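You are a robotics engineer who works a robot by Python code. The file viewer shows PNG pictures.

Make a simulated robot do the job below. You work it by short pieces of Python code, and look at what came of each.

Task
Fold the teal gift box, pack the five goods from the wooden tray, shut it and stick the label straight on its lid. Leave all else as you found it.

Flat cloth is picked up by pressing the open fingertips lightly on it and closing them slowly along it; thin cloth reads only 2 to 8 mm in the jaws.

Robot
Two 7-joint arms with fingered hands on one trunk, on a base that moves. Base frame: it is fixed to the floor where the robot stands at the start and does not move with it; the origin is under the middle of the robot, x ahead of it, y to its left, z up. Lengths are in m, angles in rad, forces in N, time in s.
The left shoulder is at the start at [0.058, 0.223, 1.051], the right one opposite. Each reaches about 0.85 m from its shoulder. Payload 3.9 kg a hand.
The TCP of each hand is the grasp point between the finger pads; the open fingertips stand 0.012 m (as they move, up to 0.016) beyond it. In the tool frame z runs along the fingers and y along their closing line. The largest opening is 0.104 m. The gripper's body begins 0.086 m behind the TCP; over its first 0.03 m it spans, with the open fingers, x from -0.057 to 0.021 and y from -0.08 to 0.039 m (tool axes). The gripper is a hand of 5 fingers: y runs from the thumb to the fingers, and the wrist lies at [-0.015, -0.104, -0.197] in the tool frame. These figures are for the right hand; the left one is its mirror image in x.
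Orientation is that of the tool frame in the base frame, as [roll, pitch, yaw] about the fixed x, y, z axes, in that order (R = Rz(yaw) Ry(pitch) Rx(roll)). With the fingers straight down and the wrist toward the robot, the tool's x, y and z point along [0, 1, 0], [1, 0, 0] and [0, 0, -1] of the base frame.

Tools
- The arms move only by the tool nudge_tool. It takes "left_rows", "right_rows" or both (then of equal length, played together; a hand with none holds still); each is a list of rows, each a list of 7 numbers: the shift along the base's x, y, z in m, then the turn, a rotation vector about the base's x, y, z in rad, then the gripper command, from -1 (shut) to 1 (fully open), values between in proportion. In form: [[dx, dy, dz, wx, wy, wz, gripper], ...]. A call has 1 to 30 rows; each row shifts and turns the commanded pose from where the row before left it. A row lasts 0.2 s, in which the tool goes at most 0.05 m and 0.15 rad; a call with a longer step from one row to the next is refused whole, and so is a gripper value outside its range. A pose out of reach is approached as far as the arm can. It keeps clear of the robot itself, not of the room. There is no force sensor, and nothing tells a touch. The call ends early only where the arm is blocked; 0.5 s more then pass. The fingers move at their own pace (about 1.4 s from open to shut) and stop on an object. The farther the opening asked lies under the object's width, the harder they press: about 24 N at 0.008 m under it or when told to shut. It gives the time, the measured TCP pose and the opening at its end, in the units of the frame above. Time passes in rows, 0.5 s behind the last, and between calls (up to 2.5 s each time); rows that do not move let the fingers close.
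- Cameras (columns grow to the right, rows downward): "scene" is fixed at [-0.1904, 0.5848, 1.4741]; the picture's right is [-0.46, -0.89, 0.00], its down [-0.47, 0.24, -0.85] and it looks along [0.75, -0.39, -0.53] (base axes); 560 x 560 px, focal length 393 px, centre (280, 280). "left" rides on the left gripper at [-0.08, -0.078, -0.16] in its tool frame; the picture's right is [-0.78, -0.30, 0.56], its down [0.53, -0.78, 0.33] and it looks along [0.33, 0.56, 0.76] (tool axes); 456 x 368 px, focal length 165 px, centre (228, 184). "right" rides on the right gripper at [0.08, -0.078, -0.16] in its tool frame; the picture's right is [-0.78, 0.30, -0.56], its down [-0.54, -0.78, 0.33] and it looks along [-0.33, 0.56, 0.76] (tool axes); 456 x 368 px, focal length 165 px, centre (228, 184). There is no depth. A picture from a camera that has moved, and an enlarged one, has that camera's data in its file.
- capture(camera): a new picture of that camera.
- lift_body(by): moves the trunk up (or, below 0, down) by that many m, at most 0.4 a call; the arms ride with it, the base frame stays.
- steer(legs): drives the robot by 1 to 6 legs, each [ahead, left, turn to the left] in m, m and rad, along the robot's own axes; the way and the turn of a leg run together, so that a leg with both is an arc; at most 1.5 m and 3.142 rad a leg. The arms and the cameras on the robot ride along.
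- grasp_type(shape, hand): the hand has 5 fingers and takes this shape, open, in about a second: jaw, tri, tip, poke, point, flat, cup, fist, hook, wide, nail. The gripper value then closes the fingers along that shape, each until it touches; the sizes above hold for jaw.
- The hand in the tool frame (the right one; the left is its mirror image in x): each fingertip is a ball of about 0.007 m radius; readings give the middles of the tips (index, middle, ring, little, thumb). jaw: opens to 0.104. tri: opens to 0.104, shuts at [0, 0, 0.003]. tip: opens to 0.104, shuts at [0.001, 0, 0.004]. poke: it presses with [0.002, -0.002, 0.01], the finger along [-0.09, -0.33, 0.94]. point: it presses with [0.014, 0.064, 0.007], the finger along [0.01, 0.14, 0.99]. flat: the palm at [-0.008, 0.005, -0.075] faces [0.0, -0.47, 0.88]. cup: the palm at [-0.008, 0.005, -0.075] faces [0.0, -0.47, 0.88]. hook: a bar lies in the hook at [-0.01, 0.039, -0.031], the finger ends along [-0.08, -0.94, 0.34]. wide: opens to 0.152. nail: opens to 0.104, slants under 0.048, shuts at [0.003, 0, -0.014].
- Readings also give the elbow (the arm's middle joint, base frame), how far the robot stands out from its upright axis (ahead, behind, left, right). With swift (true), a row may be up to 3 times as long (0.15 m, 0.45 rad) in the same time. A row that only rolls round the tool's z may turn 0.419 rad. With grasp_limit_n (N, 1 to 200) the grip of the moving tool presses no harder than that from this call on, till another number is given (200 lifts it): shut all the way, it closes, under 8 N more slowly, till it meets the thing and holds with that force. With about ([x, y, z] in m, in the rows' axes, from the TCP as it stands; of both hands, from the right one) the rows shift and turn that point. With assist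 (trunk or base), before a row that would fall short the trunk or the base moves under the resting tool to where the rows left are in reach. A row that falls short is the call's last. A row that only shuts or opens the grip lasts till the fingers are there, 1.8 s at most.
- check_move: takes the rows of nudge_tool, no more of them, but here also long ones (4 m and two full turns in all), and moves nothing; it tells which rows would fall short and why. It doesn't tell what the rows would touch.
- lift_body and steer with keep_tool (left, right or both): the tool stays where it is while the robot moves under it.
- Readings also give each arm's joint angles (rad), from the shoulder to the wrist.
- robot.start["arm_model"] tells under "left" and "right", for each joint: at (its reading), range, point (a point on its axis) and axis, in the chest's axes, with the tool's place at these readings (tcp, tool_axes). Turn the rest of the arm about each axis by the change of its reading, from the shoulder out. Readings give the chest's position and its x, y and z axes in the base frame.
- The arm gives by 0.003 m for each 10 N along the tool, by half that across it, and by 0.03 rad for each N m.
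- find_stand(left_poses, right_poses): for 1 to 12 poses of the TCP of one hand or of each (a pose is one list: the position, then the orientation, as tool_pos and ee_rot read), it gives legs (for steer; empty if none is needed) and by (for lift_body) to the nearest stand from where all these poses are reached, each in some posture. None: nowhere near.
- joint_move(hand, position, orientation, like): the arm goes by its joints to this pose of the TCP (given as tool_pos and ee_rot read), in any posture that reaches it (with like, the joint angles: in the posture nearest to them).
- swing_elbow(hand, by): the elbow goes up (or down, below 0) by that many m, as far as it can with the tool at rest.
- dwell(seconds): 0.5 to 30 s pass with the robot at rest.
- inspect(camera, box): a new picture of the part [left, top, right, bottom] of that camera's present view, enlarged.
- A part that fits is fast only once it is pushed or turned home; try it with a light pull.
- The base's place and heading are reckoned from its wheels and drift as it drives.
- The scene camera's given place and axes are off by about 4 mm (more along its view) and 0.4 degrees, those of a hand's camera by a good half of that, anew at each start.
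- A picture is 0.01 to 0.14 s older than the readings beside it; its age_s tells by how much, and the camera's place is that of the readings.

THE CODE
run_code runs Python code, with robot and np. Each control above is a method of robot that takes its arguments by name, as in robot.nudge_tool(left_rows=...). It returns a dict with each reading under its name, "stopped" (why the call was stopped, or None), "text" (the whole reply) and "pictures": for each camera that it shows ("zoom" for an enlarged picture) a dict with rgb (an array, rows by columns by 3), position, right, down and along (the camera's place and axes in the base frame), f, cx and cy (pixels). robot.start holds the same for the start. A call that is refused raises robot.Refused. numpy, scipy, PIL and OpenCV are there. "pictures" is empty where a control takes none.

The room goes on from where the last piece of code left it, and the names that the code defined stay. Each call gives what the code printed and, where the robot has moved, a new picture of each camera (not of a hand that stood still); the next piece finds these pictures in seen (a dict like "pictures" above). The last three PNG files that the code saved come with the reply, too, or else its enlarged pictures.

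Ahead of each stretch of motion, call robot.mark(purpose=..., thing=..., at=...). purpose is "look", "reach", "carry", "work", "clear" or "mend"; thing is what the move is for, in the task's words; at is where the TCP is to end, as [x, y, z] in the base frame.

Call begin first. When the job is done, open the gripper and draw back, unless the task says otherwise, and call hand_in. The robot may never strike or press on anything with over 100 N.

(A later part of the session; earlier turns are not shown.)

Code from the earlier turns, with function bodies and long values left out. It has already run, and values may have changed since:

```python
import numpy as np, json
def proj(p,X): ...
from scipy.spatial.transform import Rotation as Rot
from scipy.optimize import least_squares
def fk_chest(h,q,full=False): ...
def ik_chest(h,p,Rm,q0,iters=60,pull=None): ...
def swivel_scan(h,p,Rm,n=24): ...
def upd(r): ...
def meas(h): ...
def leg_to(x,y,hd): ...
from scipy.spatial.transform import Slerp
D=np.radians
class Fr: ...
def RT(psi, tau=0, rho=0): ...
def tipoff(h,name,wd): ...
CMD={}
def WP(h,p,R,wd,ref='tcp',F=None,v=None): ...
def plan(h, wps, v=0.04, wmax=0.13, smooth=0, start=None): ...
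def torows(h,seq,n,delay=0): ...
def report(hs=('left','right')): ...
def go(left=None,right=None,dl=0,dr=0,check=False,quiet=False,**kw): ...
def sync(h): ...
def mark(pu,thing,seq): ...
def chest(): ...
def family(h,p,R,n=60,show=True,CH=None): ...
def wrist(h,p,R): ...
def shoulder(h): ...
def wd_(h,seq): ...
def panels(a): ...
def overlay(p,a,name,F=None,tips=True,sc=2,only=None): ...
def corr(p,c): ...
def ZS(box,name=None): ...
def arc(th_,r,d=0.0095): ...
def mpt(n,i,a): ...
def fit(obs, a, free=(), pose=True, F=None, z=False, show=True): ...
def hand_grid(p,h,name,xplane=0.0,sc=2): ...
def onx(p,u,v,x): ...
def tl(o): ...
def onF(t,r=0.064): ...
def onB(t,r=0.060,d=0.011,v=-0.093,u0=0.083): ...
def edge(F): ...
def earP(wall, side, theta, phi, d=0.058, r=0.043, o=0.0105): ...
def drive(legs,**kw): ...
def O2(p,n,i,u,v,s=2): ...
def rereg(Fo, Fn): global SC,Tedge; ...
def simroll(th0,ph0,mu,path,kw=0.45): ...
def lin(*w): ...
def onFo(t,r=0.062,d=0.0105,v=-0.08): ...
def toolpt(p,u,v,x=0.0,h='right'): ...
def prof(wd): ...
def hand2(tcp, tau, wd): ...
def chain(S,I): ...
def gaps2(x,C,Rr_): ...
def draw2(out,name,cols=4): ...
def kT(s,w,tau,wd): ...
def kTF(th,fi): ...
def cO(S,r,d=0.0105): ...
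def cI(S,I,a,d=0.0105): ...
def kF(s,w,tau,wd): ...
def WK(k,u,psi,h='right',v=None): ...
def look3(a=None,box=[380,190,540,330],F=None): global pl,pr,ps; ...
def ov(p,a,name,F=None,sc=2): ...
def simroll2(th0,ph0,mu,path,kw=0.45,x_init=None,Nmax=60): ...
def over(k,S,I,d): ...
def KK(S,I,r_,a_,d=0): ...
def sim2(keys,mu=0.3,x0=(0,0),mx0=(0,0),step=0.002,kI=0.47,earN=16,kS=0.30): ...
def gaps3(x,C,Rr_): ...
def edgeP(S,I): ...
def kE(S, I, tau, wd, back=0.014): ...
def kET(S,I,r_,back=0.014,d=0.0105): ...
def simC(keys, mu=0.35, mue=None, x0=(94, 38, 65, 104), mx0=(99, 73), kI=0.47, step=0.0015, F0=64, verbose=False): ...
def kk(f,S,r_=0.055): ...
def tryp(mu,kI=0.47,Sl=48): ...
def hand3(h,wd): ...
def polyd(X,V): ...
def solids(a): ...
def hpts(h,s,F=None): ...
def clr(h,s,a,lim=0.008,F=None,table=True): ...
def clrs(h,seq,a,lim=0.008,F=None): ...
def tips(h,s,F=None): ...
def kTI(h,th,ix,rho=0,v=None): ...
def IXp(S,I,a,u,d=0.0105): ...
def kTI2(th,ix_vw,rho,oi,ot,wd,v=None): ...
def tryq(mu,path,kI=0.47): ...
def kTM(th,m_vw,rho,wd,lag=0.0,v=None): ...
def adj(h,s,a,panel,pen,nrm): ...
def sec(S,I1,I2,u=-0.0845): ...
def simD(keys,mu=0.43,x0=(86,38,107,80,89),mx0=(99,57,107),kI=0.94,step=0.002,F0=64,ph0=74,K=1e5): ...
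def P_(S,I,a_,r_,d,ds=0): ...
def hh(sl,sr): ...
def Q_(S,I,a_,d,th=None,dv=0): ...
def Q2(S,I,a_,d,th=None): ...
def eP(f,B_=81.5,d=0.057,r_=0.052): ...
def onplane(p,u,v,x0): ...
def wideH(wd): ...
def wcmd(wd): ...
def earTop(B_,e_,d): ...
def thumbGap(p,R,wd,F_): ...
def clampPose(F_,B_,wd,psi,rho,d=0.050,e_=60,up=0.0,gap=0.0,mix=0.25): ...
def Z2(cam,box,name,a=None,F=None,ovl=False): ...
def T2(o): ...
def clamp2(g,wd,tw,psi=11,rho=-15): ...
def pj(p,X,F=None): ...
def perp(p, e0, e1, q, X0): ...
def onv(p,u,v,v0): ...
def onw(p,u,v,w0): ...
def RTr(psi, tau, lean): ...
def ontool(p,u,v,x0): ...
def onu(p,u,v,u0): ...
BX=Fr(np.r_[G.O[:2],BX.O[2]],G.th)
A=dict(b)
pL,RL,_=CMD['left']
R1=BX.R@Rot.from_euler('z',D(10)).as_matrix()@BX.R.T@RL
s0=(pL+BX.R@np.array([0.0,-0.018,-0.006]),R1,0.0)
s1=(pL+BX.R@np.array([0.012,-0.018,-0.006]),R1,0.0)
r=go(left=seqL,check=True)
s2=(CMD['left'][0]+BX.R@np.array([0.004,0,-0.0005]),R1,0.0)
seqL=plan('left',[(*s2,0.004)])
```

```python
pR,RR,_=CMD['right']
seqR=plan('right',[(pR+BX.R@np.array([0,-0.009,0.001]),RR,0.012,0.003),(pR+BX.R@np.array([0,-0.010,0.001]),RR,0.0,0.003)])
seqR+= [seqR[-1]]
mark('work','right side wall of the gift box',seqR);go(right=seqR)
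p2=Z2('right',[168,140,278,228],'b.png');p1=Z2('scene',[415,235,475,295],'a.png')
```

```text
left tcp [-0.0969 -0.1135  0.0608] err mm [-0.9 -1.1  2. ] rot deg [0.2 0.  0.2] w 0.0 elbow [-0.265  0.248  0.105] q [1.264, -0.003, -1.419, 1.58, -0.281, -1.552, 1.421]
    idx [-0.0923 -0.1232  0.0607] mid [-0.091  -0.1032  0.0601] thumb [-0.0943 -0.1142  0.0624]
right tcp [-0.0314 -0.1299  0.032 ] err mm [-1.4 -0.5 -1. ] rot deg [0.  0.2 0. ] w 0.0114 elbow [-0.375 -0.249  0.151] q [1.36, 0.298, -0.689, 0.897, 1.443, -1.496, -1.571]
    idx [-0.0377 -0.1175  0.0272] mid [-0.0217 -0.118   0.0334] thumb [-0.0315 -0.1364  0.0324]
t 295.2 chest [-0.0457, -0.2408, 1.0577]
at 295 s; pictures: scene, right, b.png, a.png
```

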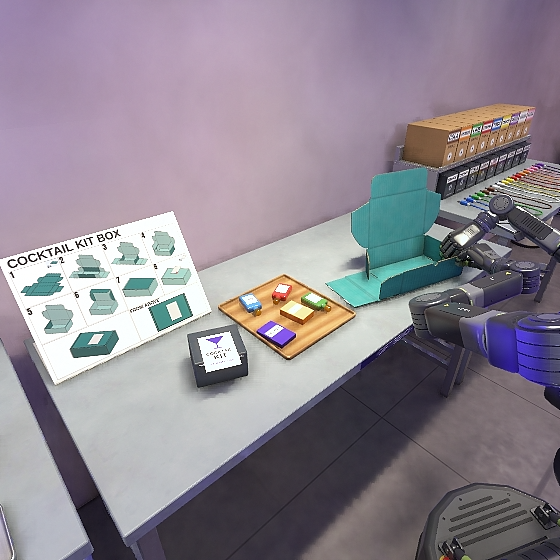

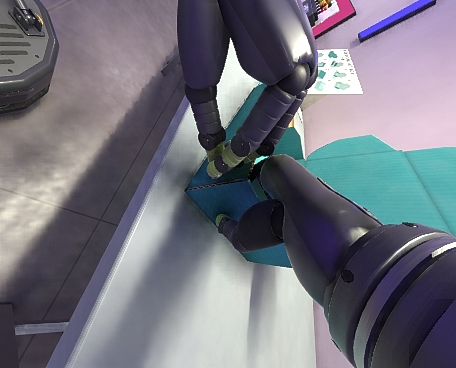

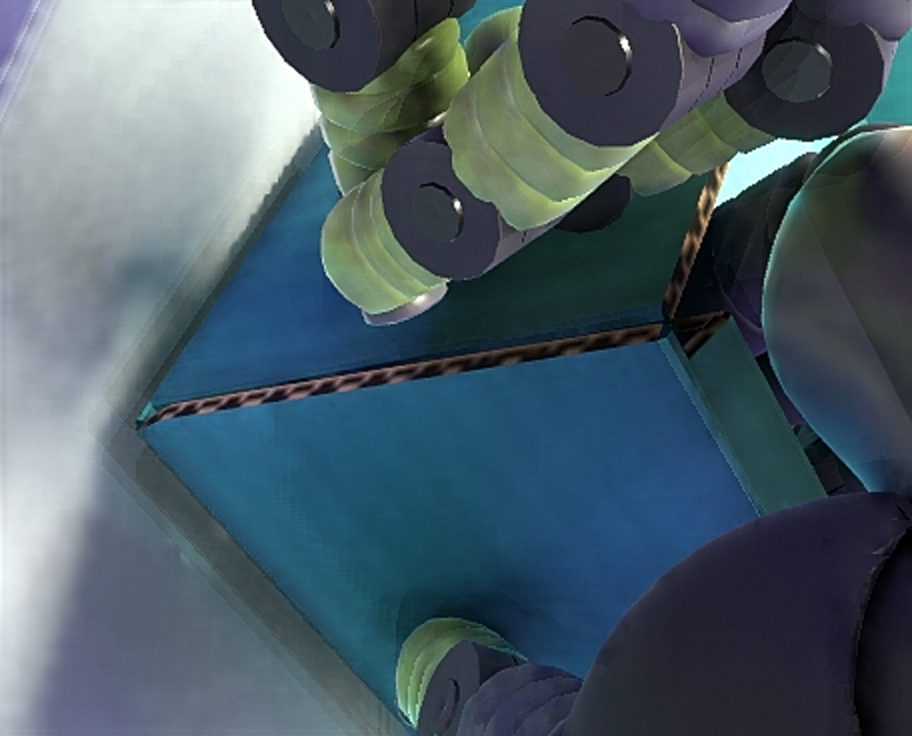

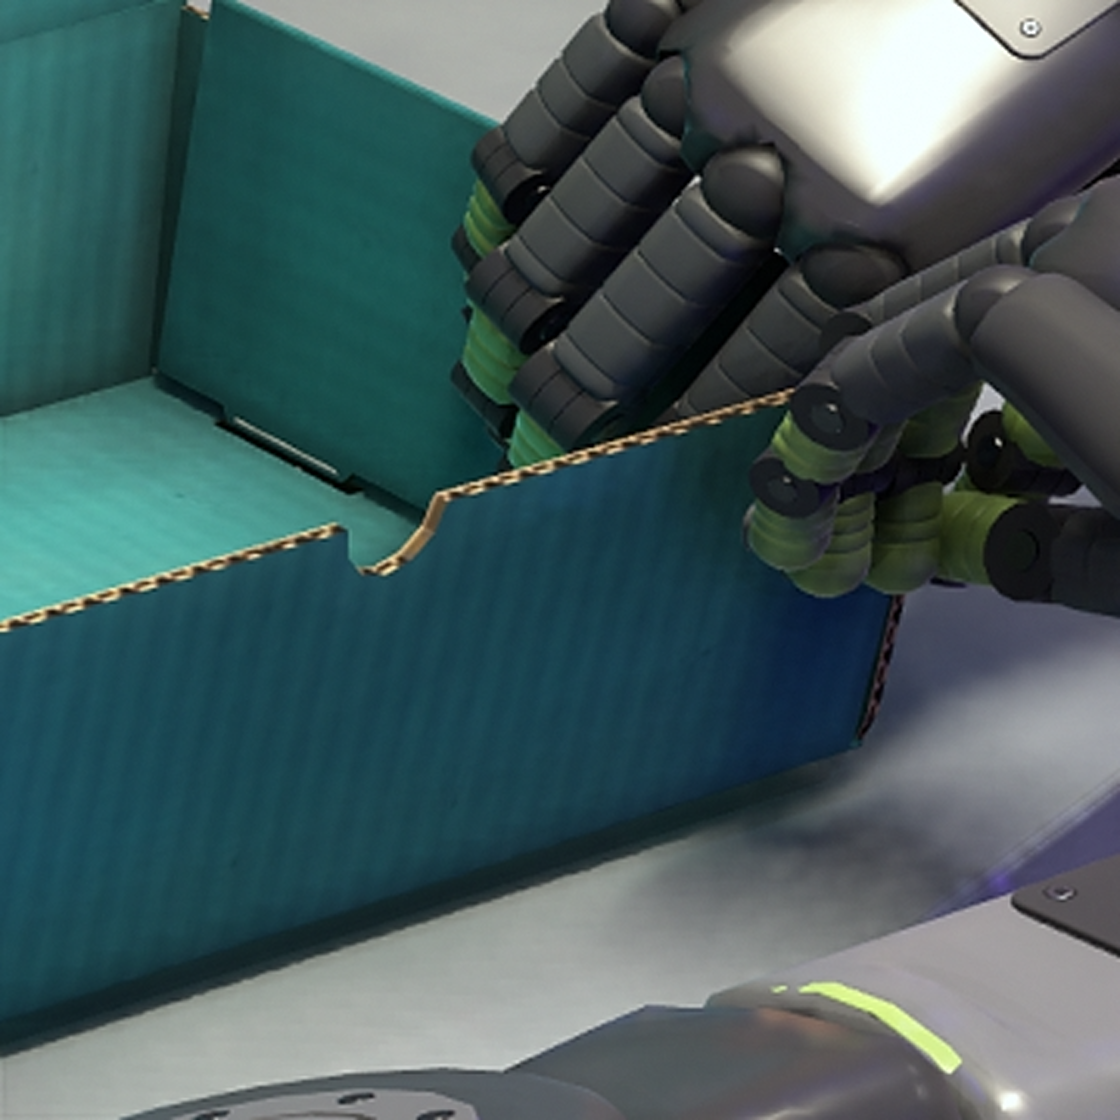

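```python
ps=Z2('scene',[315,160,495,340],'a.png',ovl=True)
ps2=Z2('scene',[315,260,385,330],'b.png')
pl=Z2('left',[100,60,330,340],'c.png')
```

```text
at 295 s; pictures: a.png, b.png, c.png
```

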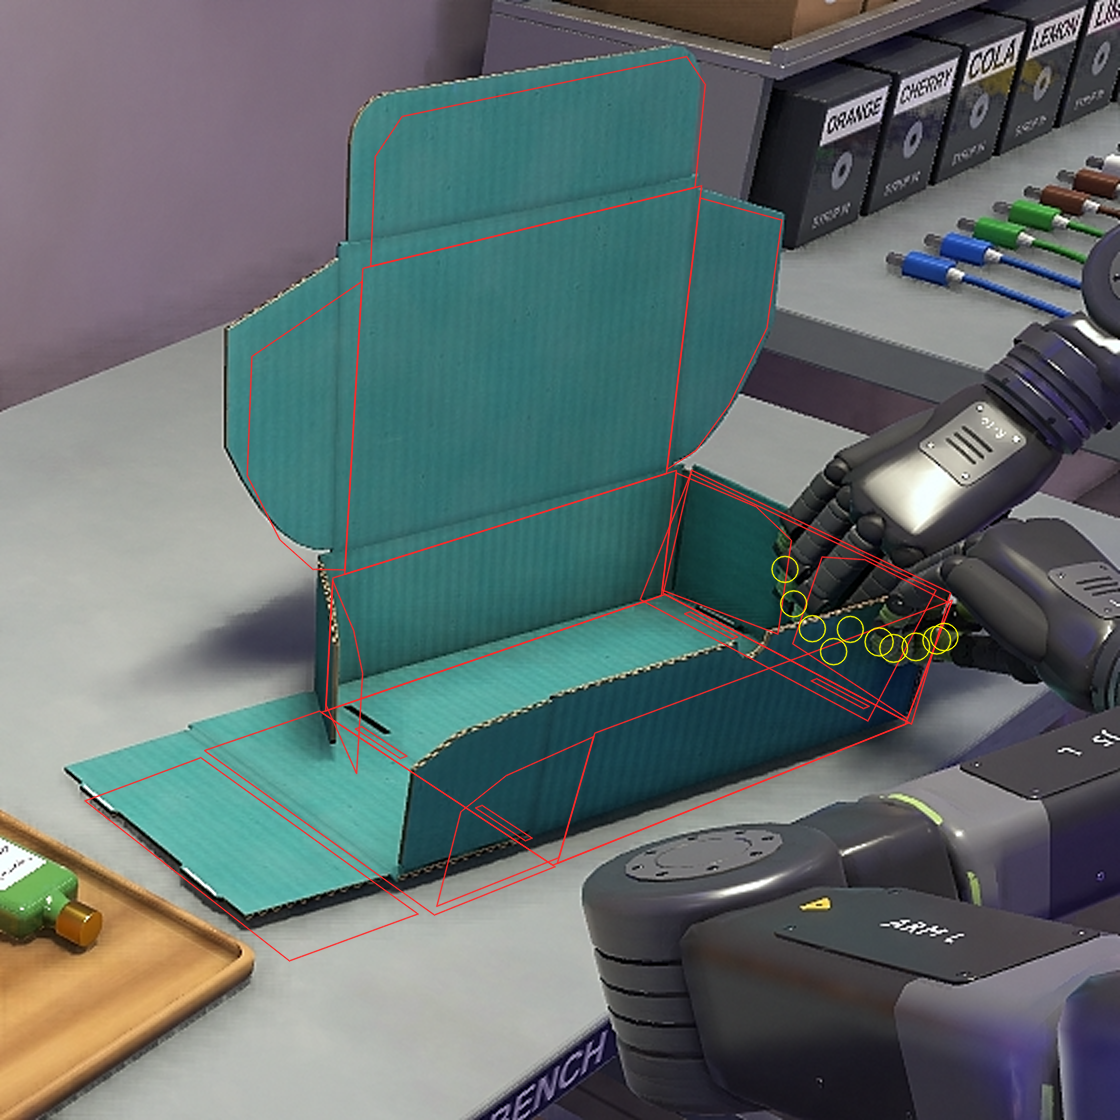

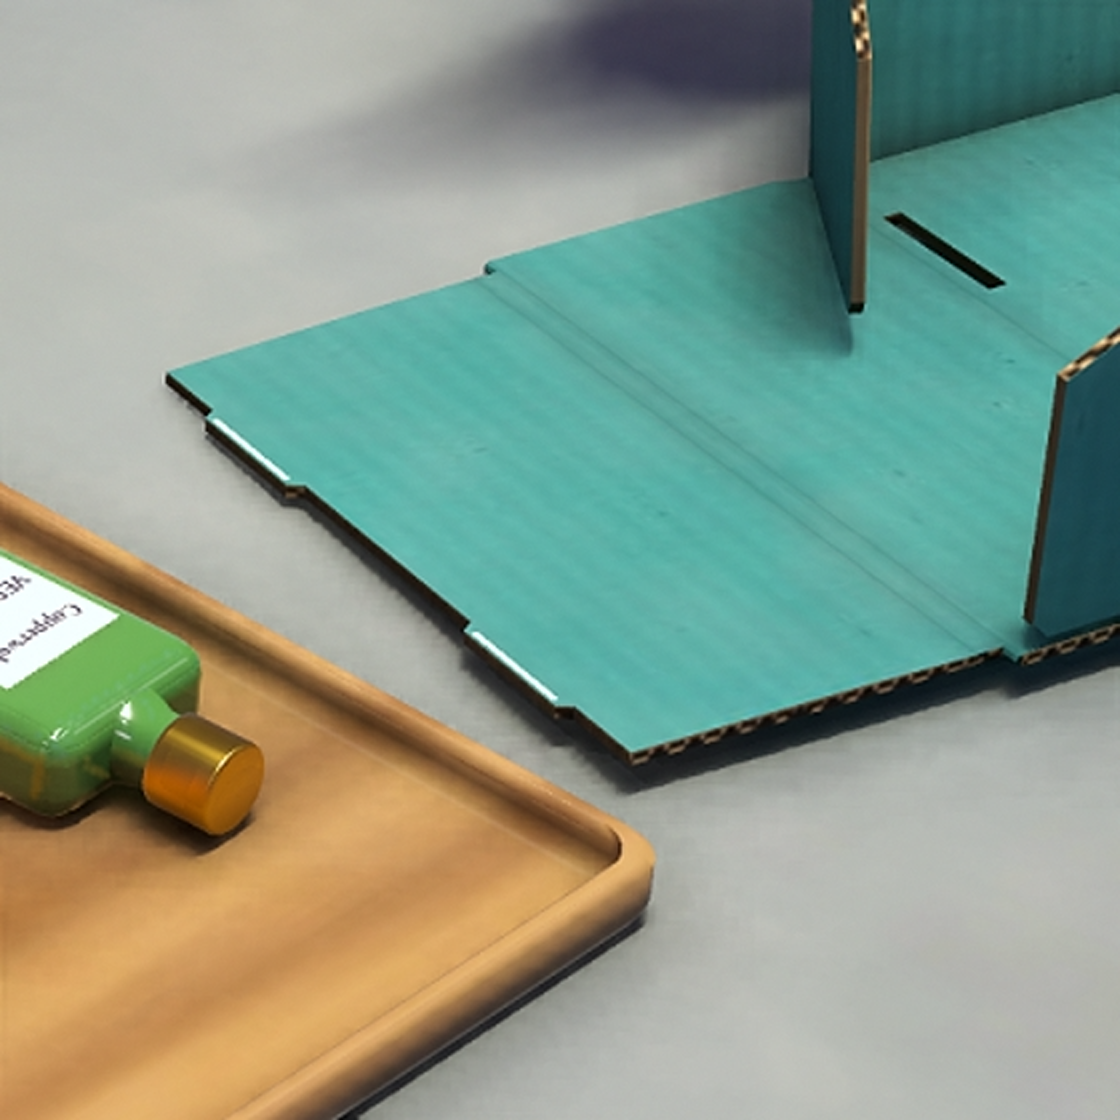

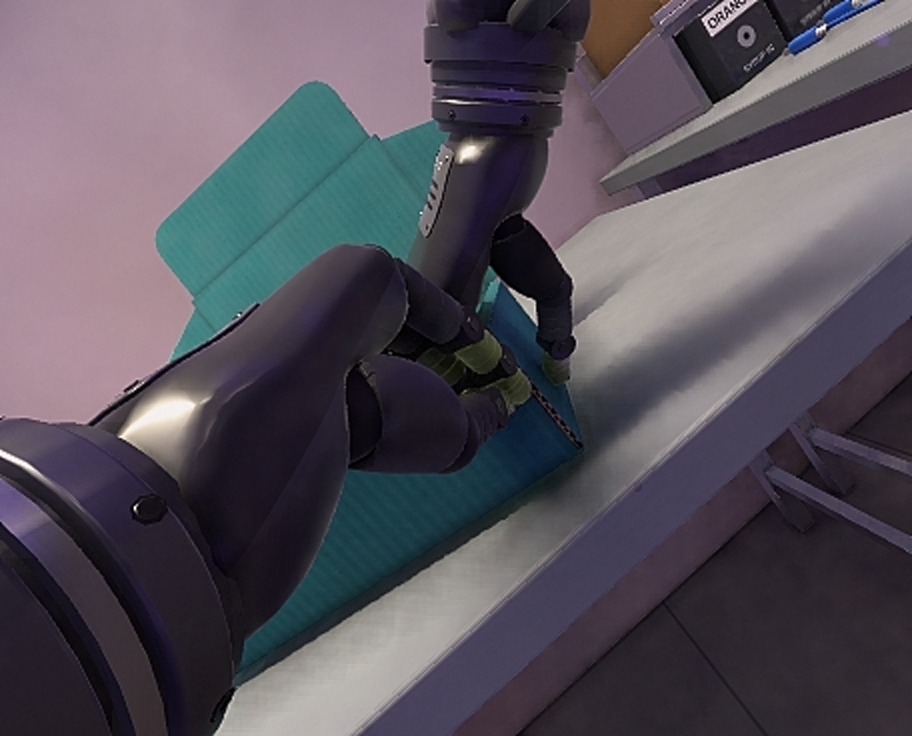

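```python
pa=Z2('scene',[418,245,440,267],'a.png')
pb_=Z2('scene',[415,228,437,250],'b.png')
pc=Z2('right',[235,165,275,197],'c.png')
```

```text
at 295 s; pictures: a.png, b.png, c.png
```

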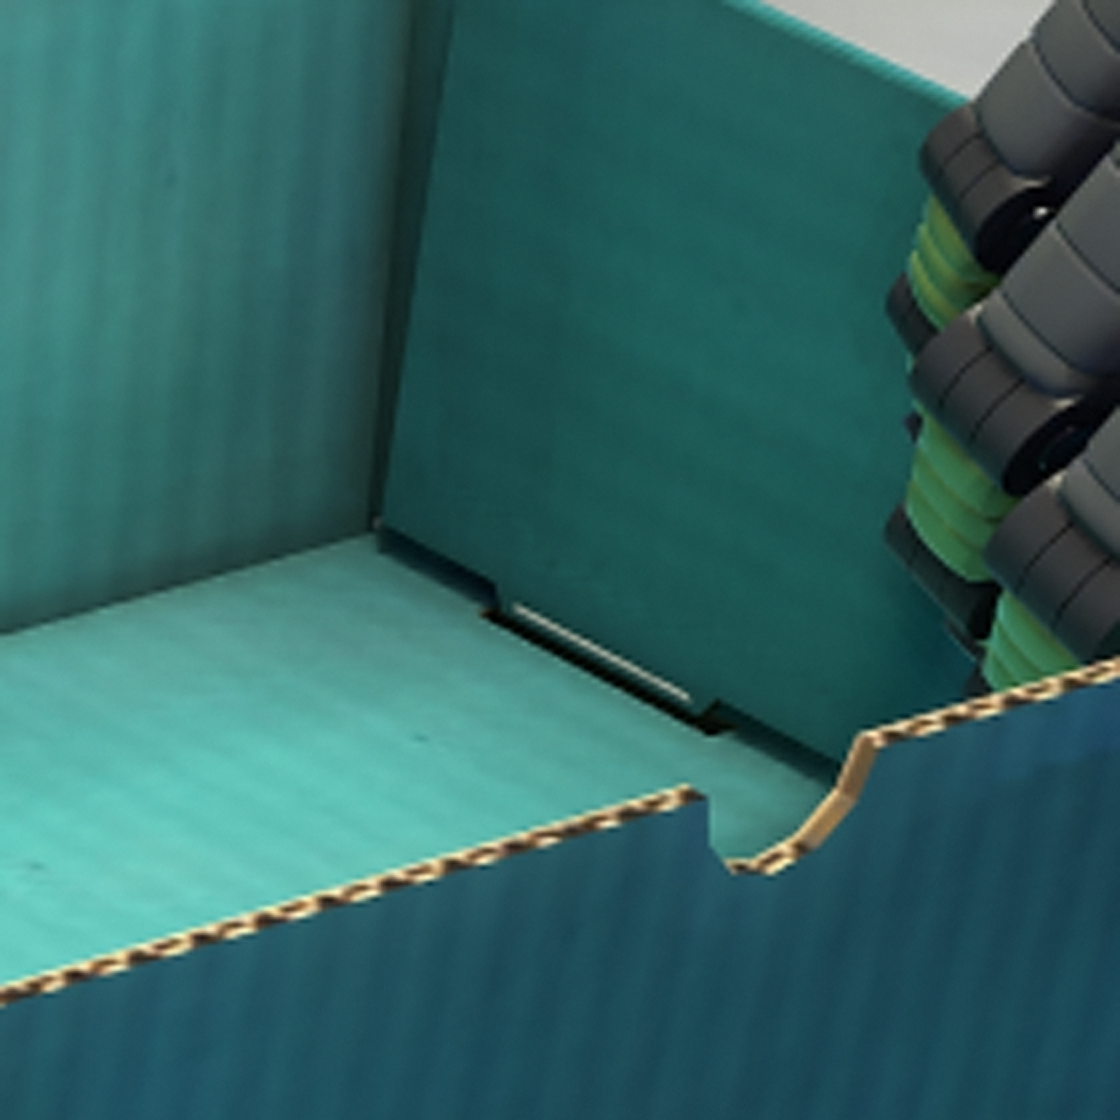

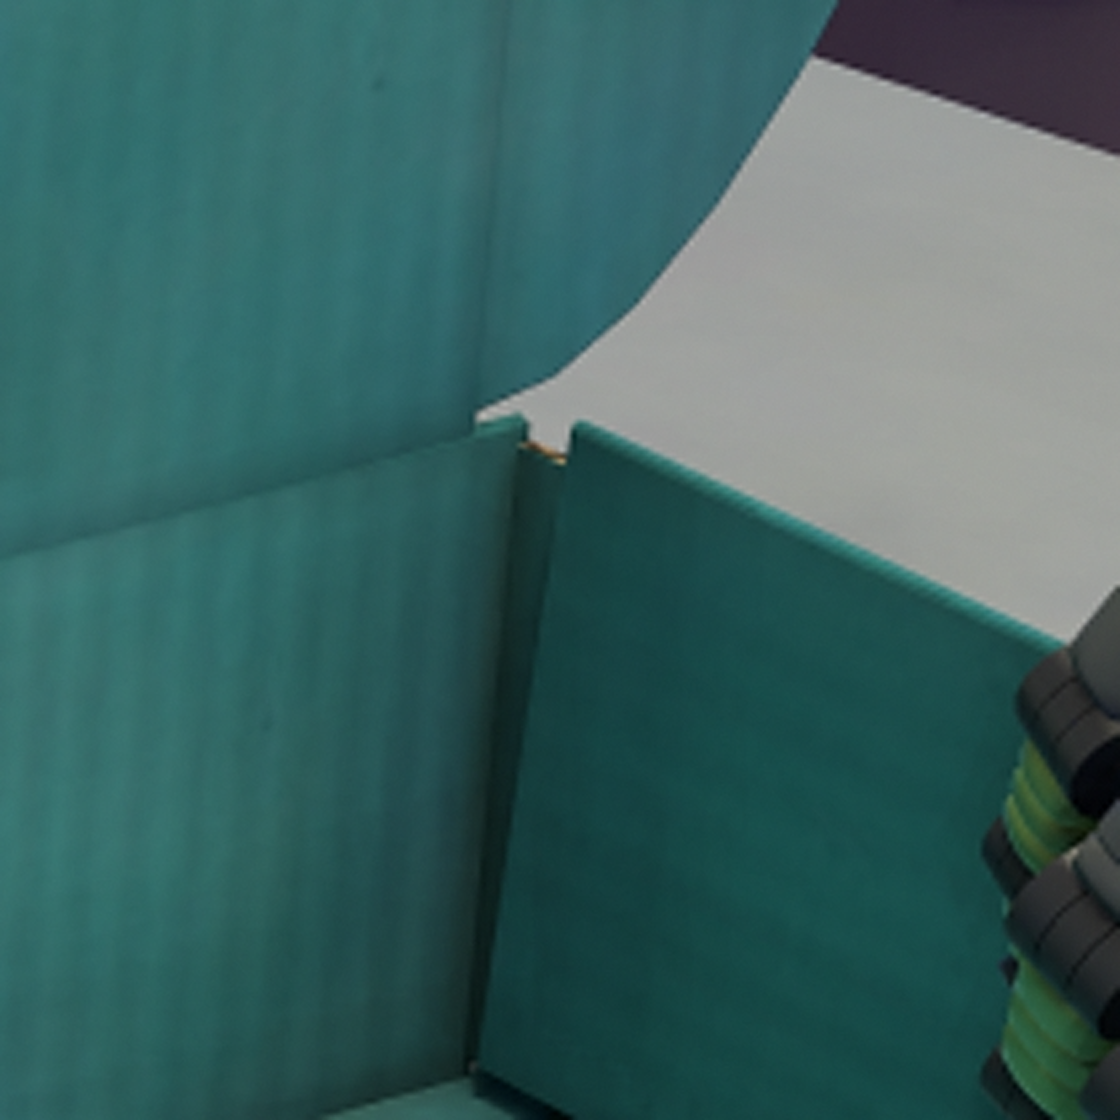

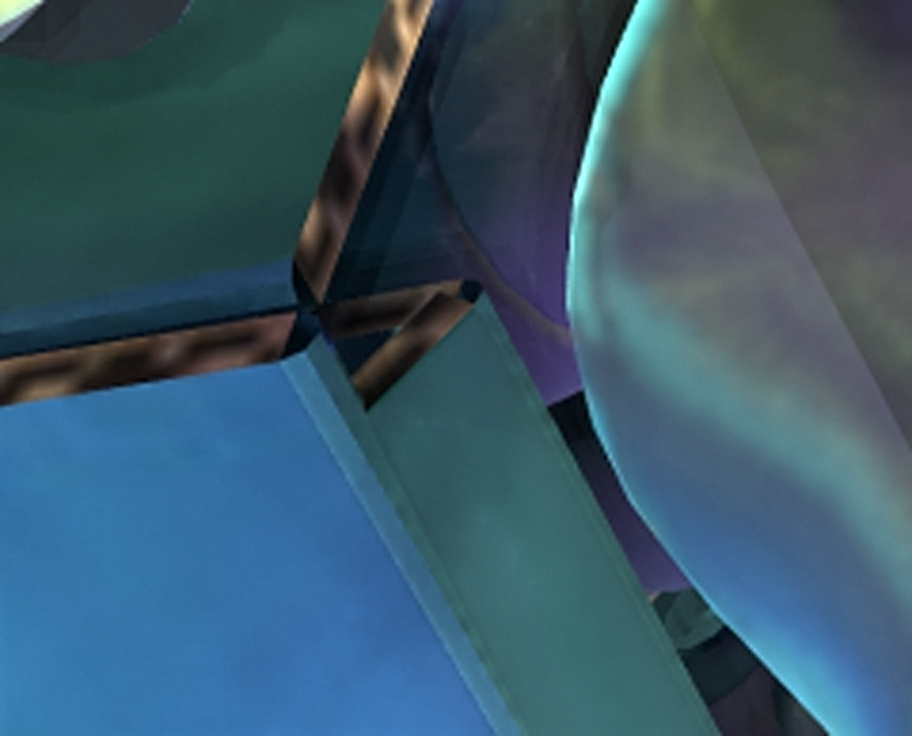

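```python
def fit6(obs,a,free=(),F=None,show=True,pri=(1,1,1,100,10,10)):
    F=F or BX;free=list(free)
    def unpack(x):
        G=Fr(F.O+[x[0],x[1],x[3]],F.th+x[2]);G.R=G.R@Rot.from_euler('xy',x[4:6]).as_matrix();b=dict(a);b.update({k:x[6+i] for i,k in enumerate(free)});return G,b
    def f(x):
        G,b=unpack(x);P=panels(b);res=[]
        for p,n,i,u,v in obs:
            X=G.w(P[n].mean(0) if i=='c' else (P[n][i] if isinstance(i,int) else P[n][i[0]]*(1-i[2])+P[n][i[1]]*i[2]))
            d=(X-p['position'])@p['along'];res+=list((proj(p,X)[0]-[u,v])*d/p['f']*1e3)
        return np.r_[res,x[:6]*np.array(pri)]
    s=least_squares(f,np.r_[np.zeros(6),[a.get(k,0) for k in free]],x_scale=np.r_[.001,.001,.01,.001,.01,.01,np.ones(len(free))]);G,b=unpack(s.x)
    if show: print('shift',np.round(F.b(G.O),4),'turn',round(np.degrees(s.x[2]),2),'roll,pitch',np.round(np.degrees(s.x[4:6]),2),{k:round(float(b[k]),1) for k in free},'res mm',np.round(f(s.x)[:-6],1))
    return G,b
pr=Z2('right',[168,140,278,228],'b.png')
obs=[O2(ps,'IL',1,246,915),O2(ps,'IL',2,66,770),O2(ps,'SL',2,189,724),O2(ps,'eBL',1,333,740),O2(ps,'eBL',2,336,643),O2(ps,'lid',2,340,243),O2(ps,'lid',3,696,177),O2(ps,'slotL1','c',366,718),O2(ps,'fR',4,784,213),O2(ps,'fL',4,229,325),O2(ps,'eFL',2,412,769),O2(ps,'eFL',1,399,870),
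     O2(pr,'SR',0,142,420),O2(pr,'SR',1,662,324)]
G,b=fit6(obs,dict(A,F=90,SR=90,IR=179),['F','B','eBL'],pri=(1,1,1,400,30,10))
overlay(ps,b,'a.png',F=G)
```

```text
shift [ 0.0113 -0.0031  0.0048] turn -3.56 roll,pitch [-0.03  2.16] {'F': 88.7, 'B': 84.4, 'eBL': 58.9} res mm [ 0.3 -0.  -0.9 -1.9 -0.3 -0.8 -0.1  2.   0.1 -0.   0.4  1.4 -0.2 -1.5
 -0.4 -0.2 -0.7 -1.1 -0.7  2.3  0.8 -1.   0.1 -1.3 -1.8 -0.9 -1.4  0.3]
at 295 s; pictures: b.png, a.png
```

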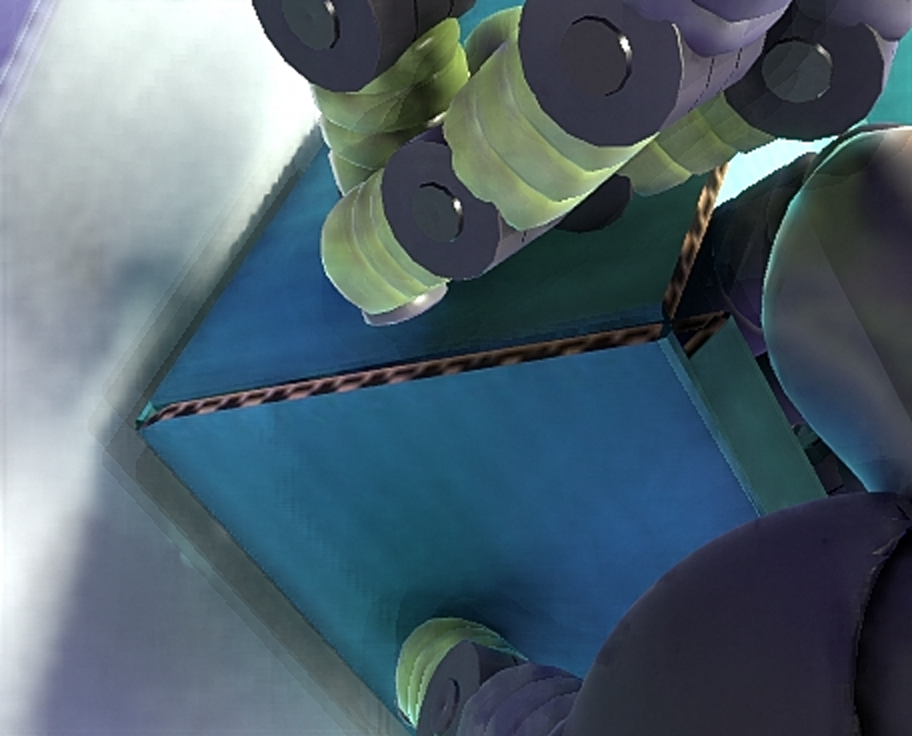

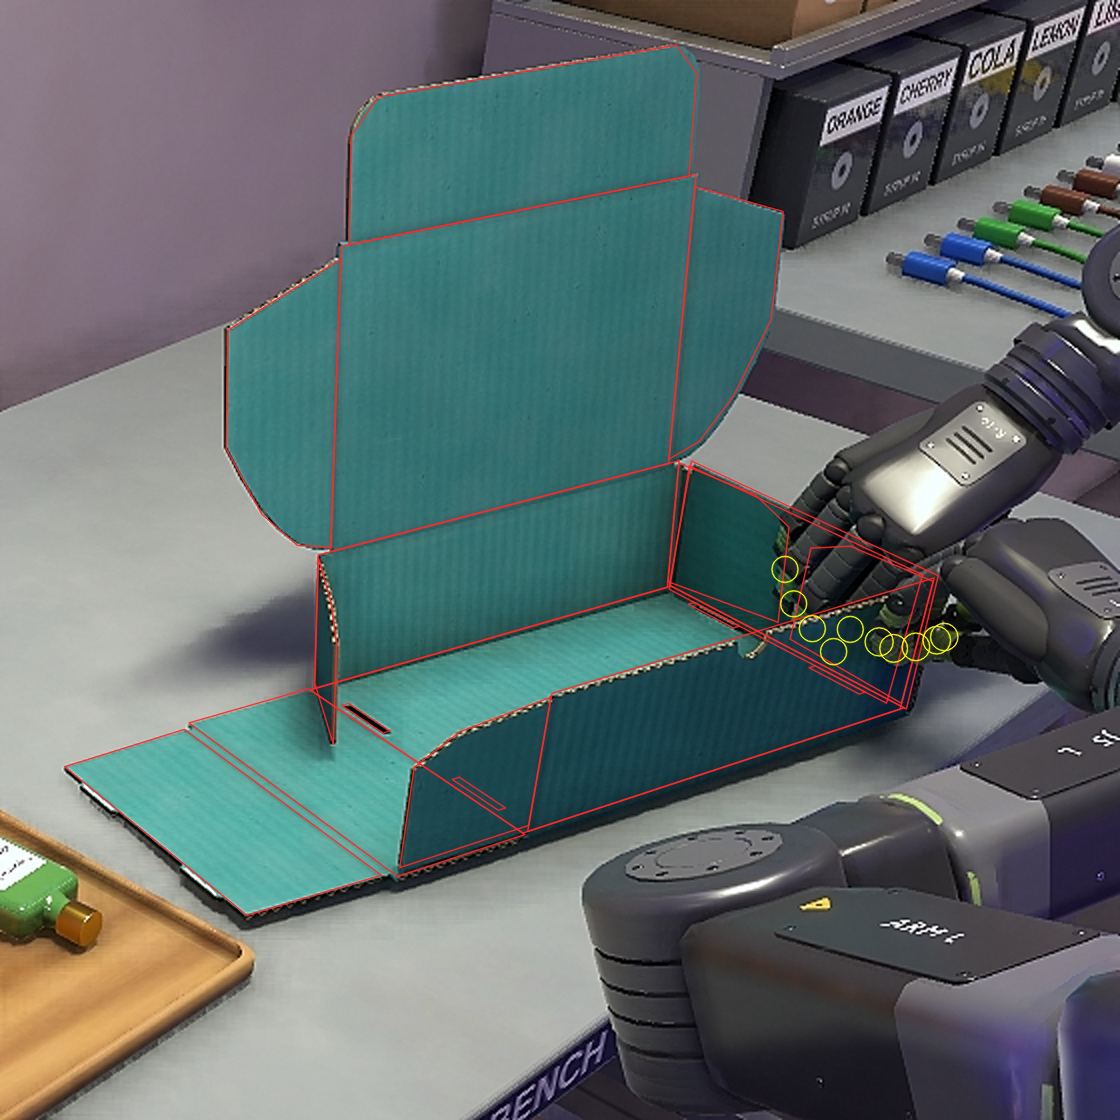

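```python
Gt=Fr(BX.w([0,-0.006,0]),BX.th+D(1.0))
Gc=Fr(G.O-[0,0,0.0015],G.th);Gc.R=G.R.copy()
def carry(s,G0,G1):
    R=G1.R@G0.R.T;return (G1.O+R@(s[0]-G0.O),R@s[1],s[2])
sR=carry(CMD['right'],Gc,Gt)
BXo=BX;BX=Gt;A=dict(A,F=89.5,B=84.4,eBL=59,SR=90,IR=179)
print('right to',np.round(BX.b(sR[0]),4))
P=earP(1,1,A['B'],A['eBL'],0.064,0.047,0.001);Re=RT(-108,10,12);print(P)
pb=BX.b(CMD['left'][0]);Rb=BX.R.T@CMD['left'][1]
sl_=Slerp([0,1],Rot.from_matrix([Rb,Re]))
wl=[WP('left',pb+[-0.018,0.008,0.012],Rb,0.0,v=0.02),WP('left',[-0.11,-0.04,0.112],sl_(0.2).as_matrix(),0.01),WP('left',[-0.04,0.10,0.12],sl_(0.75).as_matrix(),0.035),WP('left',P+[0,0,0.055],Re,0.04)]
seqL=plan('left',wl,smooth=1);seqR=plan('right',[(*sR,0.004)],wmax=0.02)
clrs('left',seqL,A);print([hh(s,sR)[0] for s in seqL],len(seqR))
r=go(left=seqL,right=seqR,dr=2,check=True)
```

```text
right to [-0.0345 -0.1287  0.0283]
[0.03350209 0.1598196  0.0550787 ]
0 [-0.11  -0.095  0.07 ] 0.457 {'middle-F': 6, 'ring-F': 4}
1 [-0.113 -0.077  0.085] 0.428 {}
2 [-0.111 -0.056  0.099] 0.4 {}
3 [-0.106 -0.035  0.11 ] 0.383 {}
4 [-0.097 -0.015  0.113] 0.376 {}
5 [-0.087  0.005  0.115] 0.378 {}
6 [-0.078  0.025  0.116] 0.387 {}
7 [-0.068  0.045  0.117] 0.402 {}
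8 [-0.058  0.065  0.118] 0.422 {}
9 [-0.047  0.084  0.119] 0.447 {}
10 [-0.033  0.104  0.119] 0.477 {}
11 [-0.012  0.123  0.116] 0.515 {}
12 [0.011 0.141 0.113] 0.555 {}
13 [0.034 0.16  0.11 ] 0.596 {}
[np.float64(0.018), np.float64(0.027), np.float64(0.04), np.float64(0.054), np.float64(0.067), np.float64(0.081), np.float64(0.097), np.float64(0.113), np.float64(0.131), np.float64(0.147), np.float64(0.164), np.float64(0.181), np.float64(0.198), np.float64(0.217)] 5
14 rows: every row is in reach
left fingertips at the last pose, as now bent (base frame): [[0.606, -0.183, 0.907], [0.625, -0.184, 0.911], [0.639, -0.188, 0.917], [0.652, -0.191, 0.933], [0.614, -0.182, 0.912]]
right fingertips at the last pose, as now bent (base frame): [[0.56, -0.46, 0.823], [0.575, -0.458, 0.83], [0.59, -0.456, 0.839], [0.599, -0.455, 0.856], [0.568, -0.478, 0.828]]
at 295 s; pictures: scene
```

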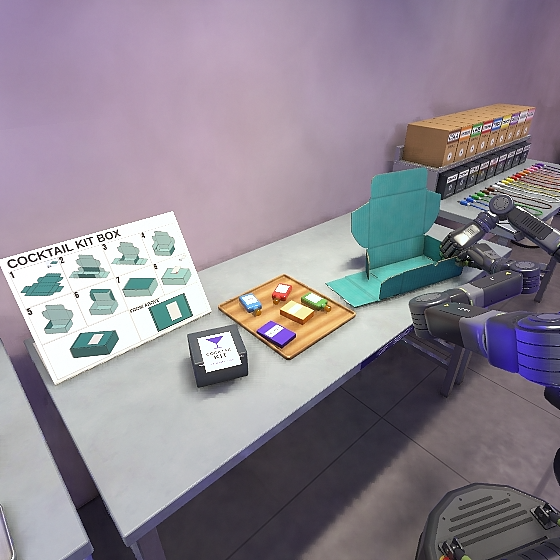

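```python
mark('reach','rear left ear of the gift box',seqL);go(left=seqL,right=seqR,dr=2)
ps=Z2('scene',[315,160,495,340],'a.png',ovl=True)
pl=robot.capture(camera='left')['pictures']['left'];overlay(pl,A,'c.png')
pr=Z2('right',[168,140,278,228],'b.png',ovl=False)
```

```text
left tcp [0.0343 0.1565 0.1082] err mm [ 0.8 -3.3 -1.9] rot deg [-0.1 -0.2 -0.2] w 0.0399 elbow [-0.22   0.424  0.248] q [1.696, 0.532, -1.314, 0.81, 2.159, -1.386, -1.487]
    idx [0.0198 0.1329 0.1076] mid [0.0356 0.1274 0.1113] thumb [0.0448 0.1817 0.1003]
right tcp [-0.0349 -0.1284  0.0277] err mm [-0.5  0.3 -0.6] rot deg [-0.3  0.1 -0.1] w 0.0109 elbow [-0.383 -0.237  0.146] q [1.353, 0.304, -0.681, 0.876, 1.466, -1.518, -1.681]
    idx [-0.0396 -0.1164  0.0236] mid [-0.0237 -0.1171  0.0302] thumb [-0.0337 -0.1355  0.0269]
t 299.2 chest [-0.0454, -0.2386, 1.0581]
at 299 s; pictures: scene, right, left, a.png, c.png, b.png
```

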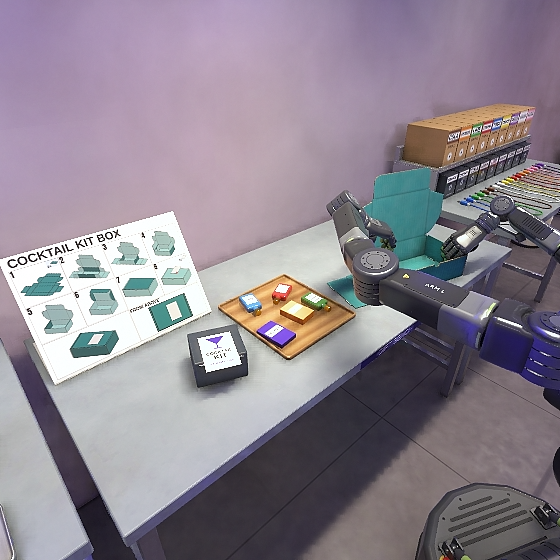

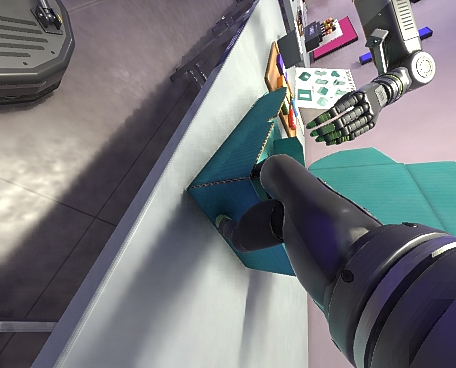

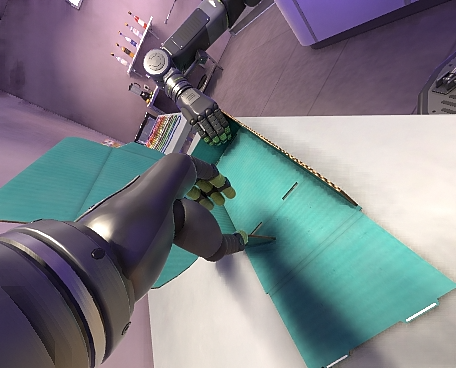

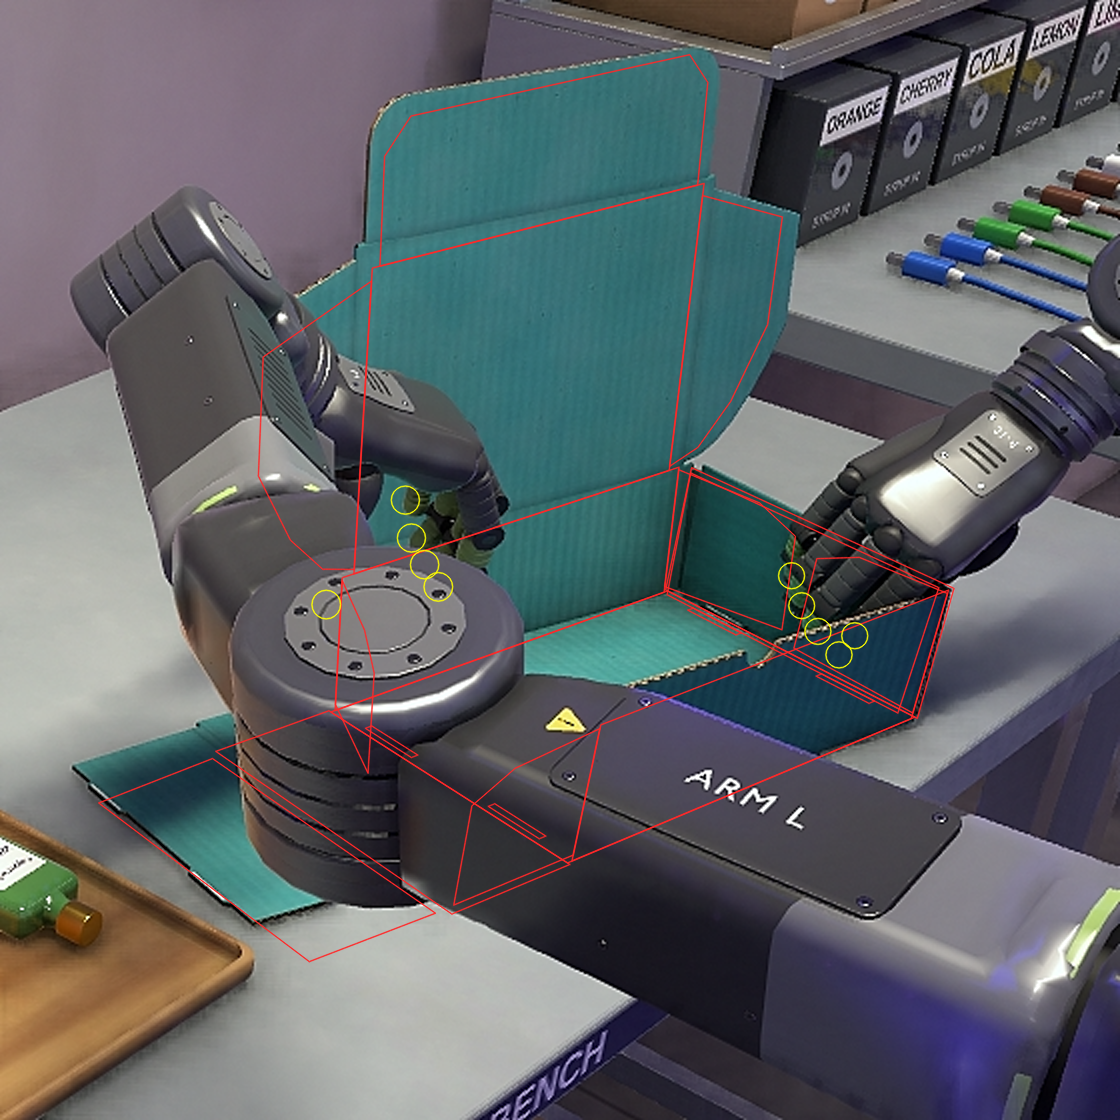

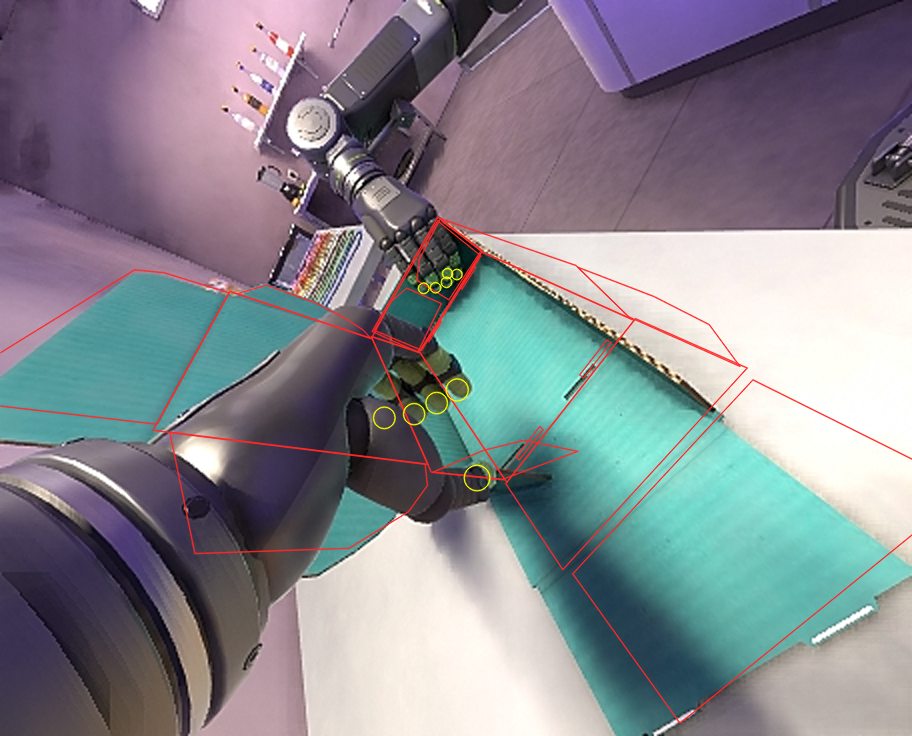

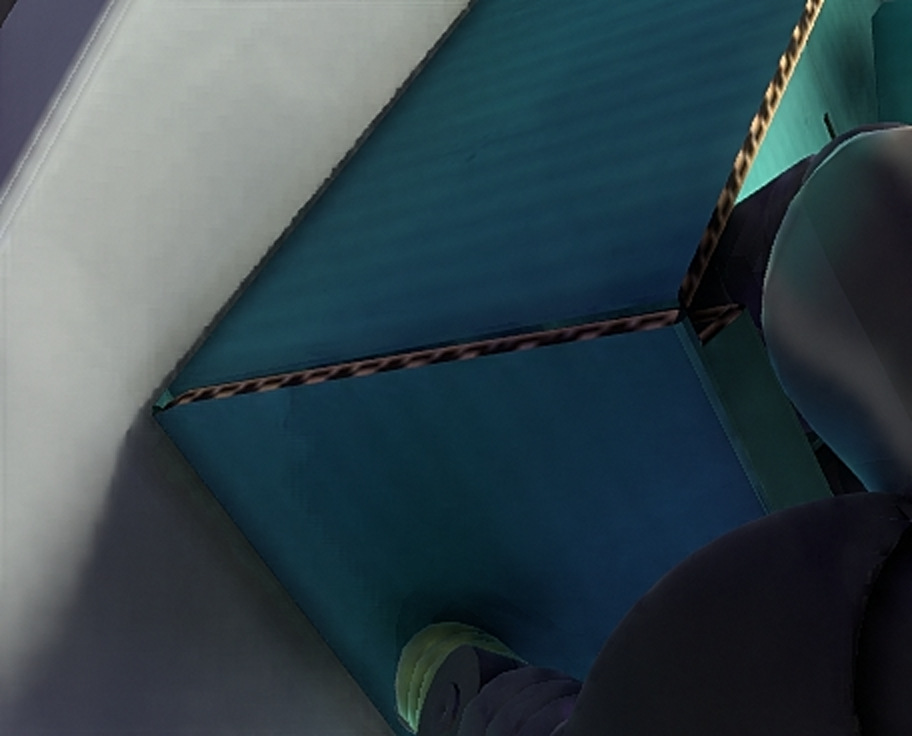

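```python
pl=Z2('left',[220,160,400,305],'c.png')
ps=Z2('scene',[315,160,495,340],'a.png')
```

```text
at 299 s; pictures: c.png, a.png
```

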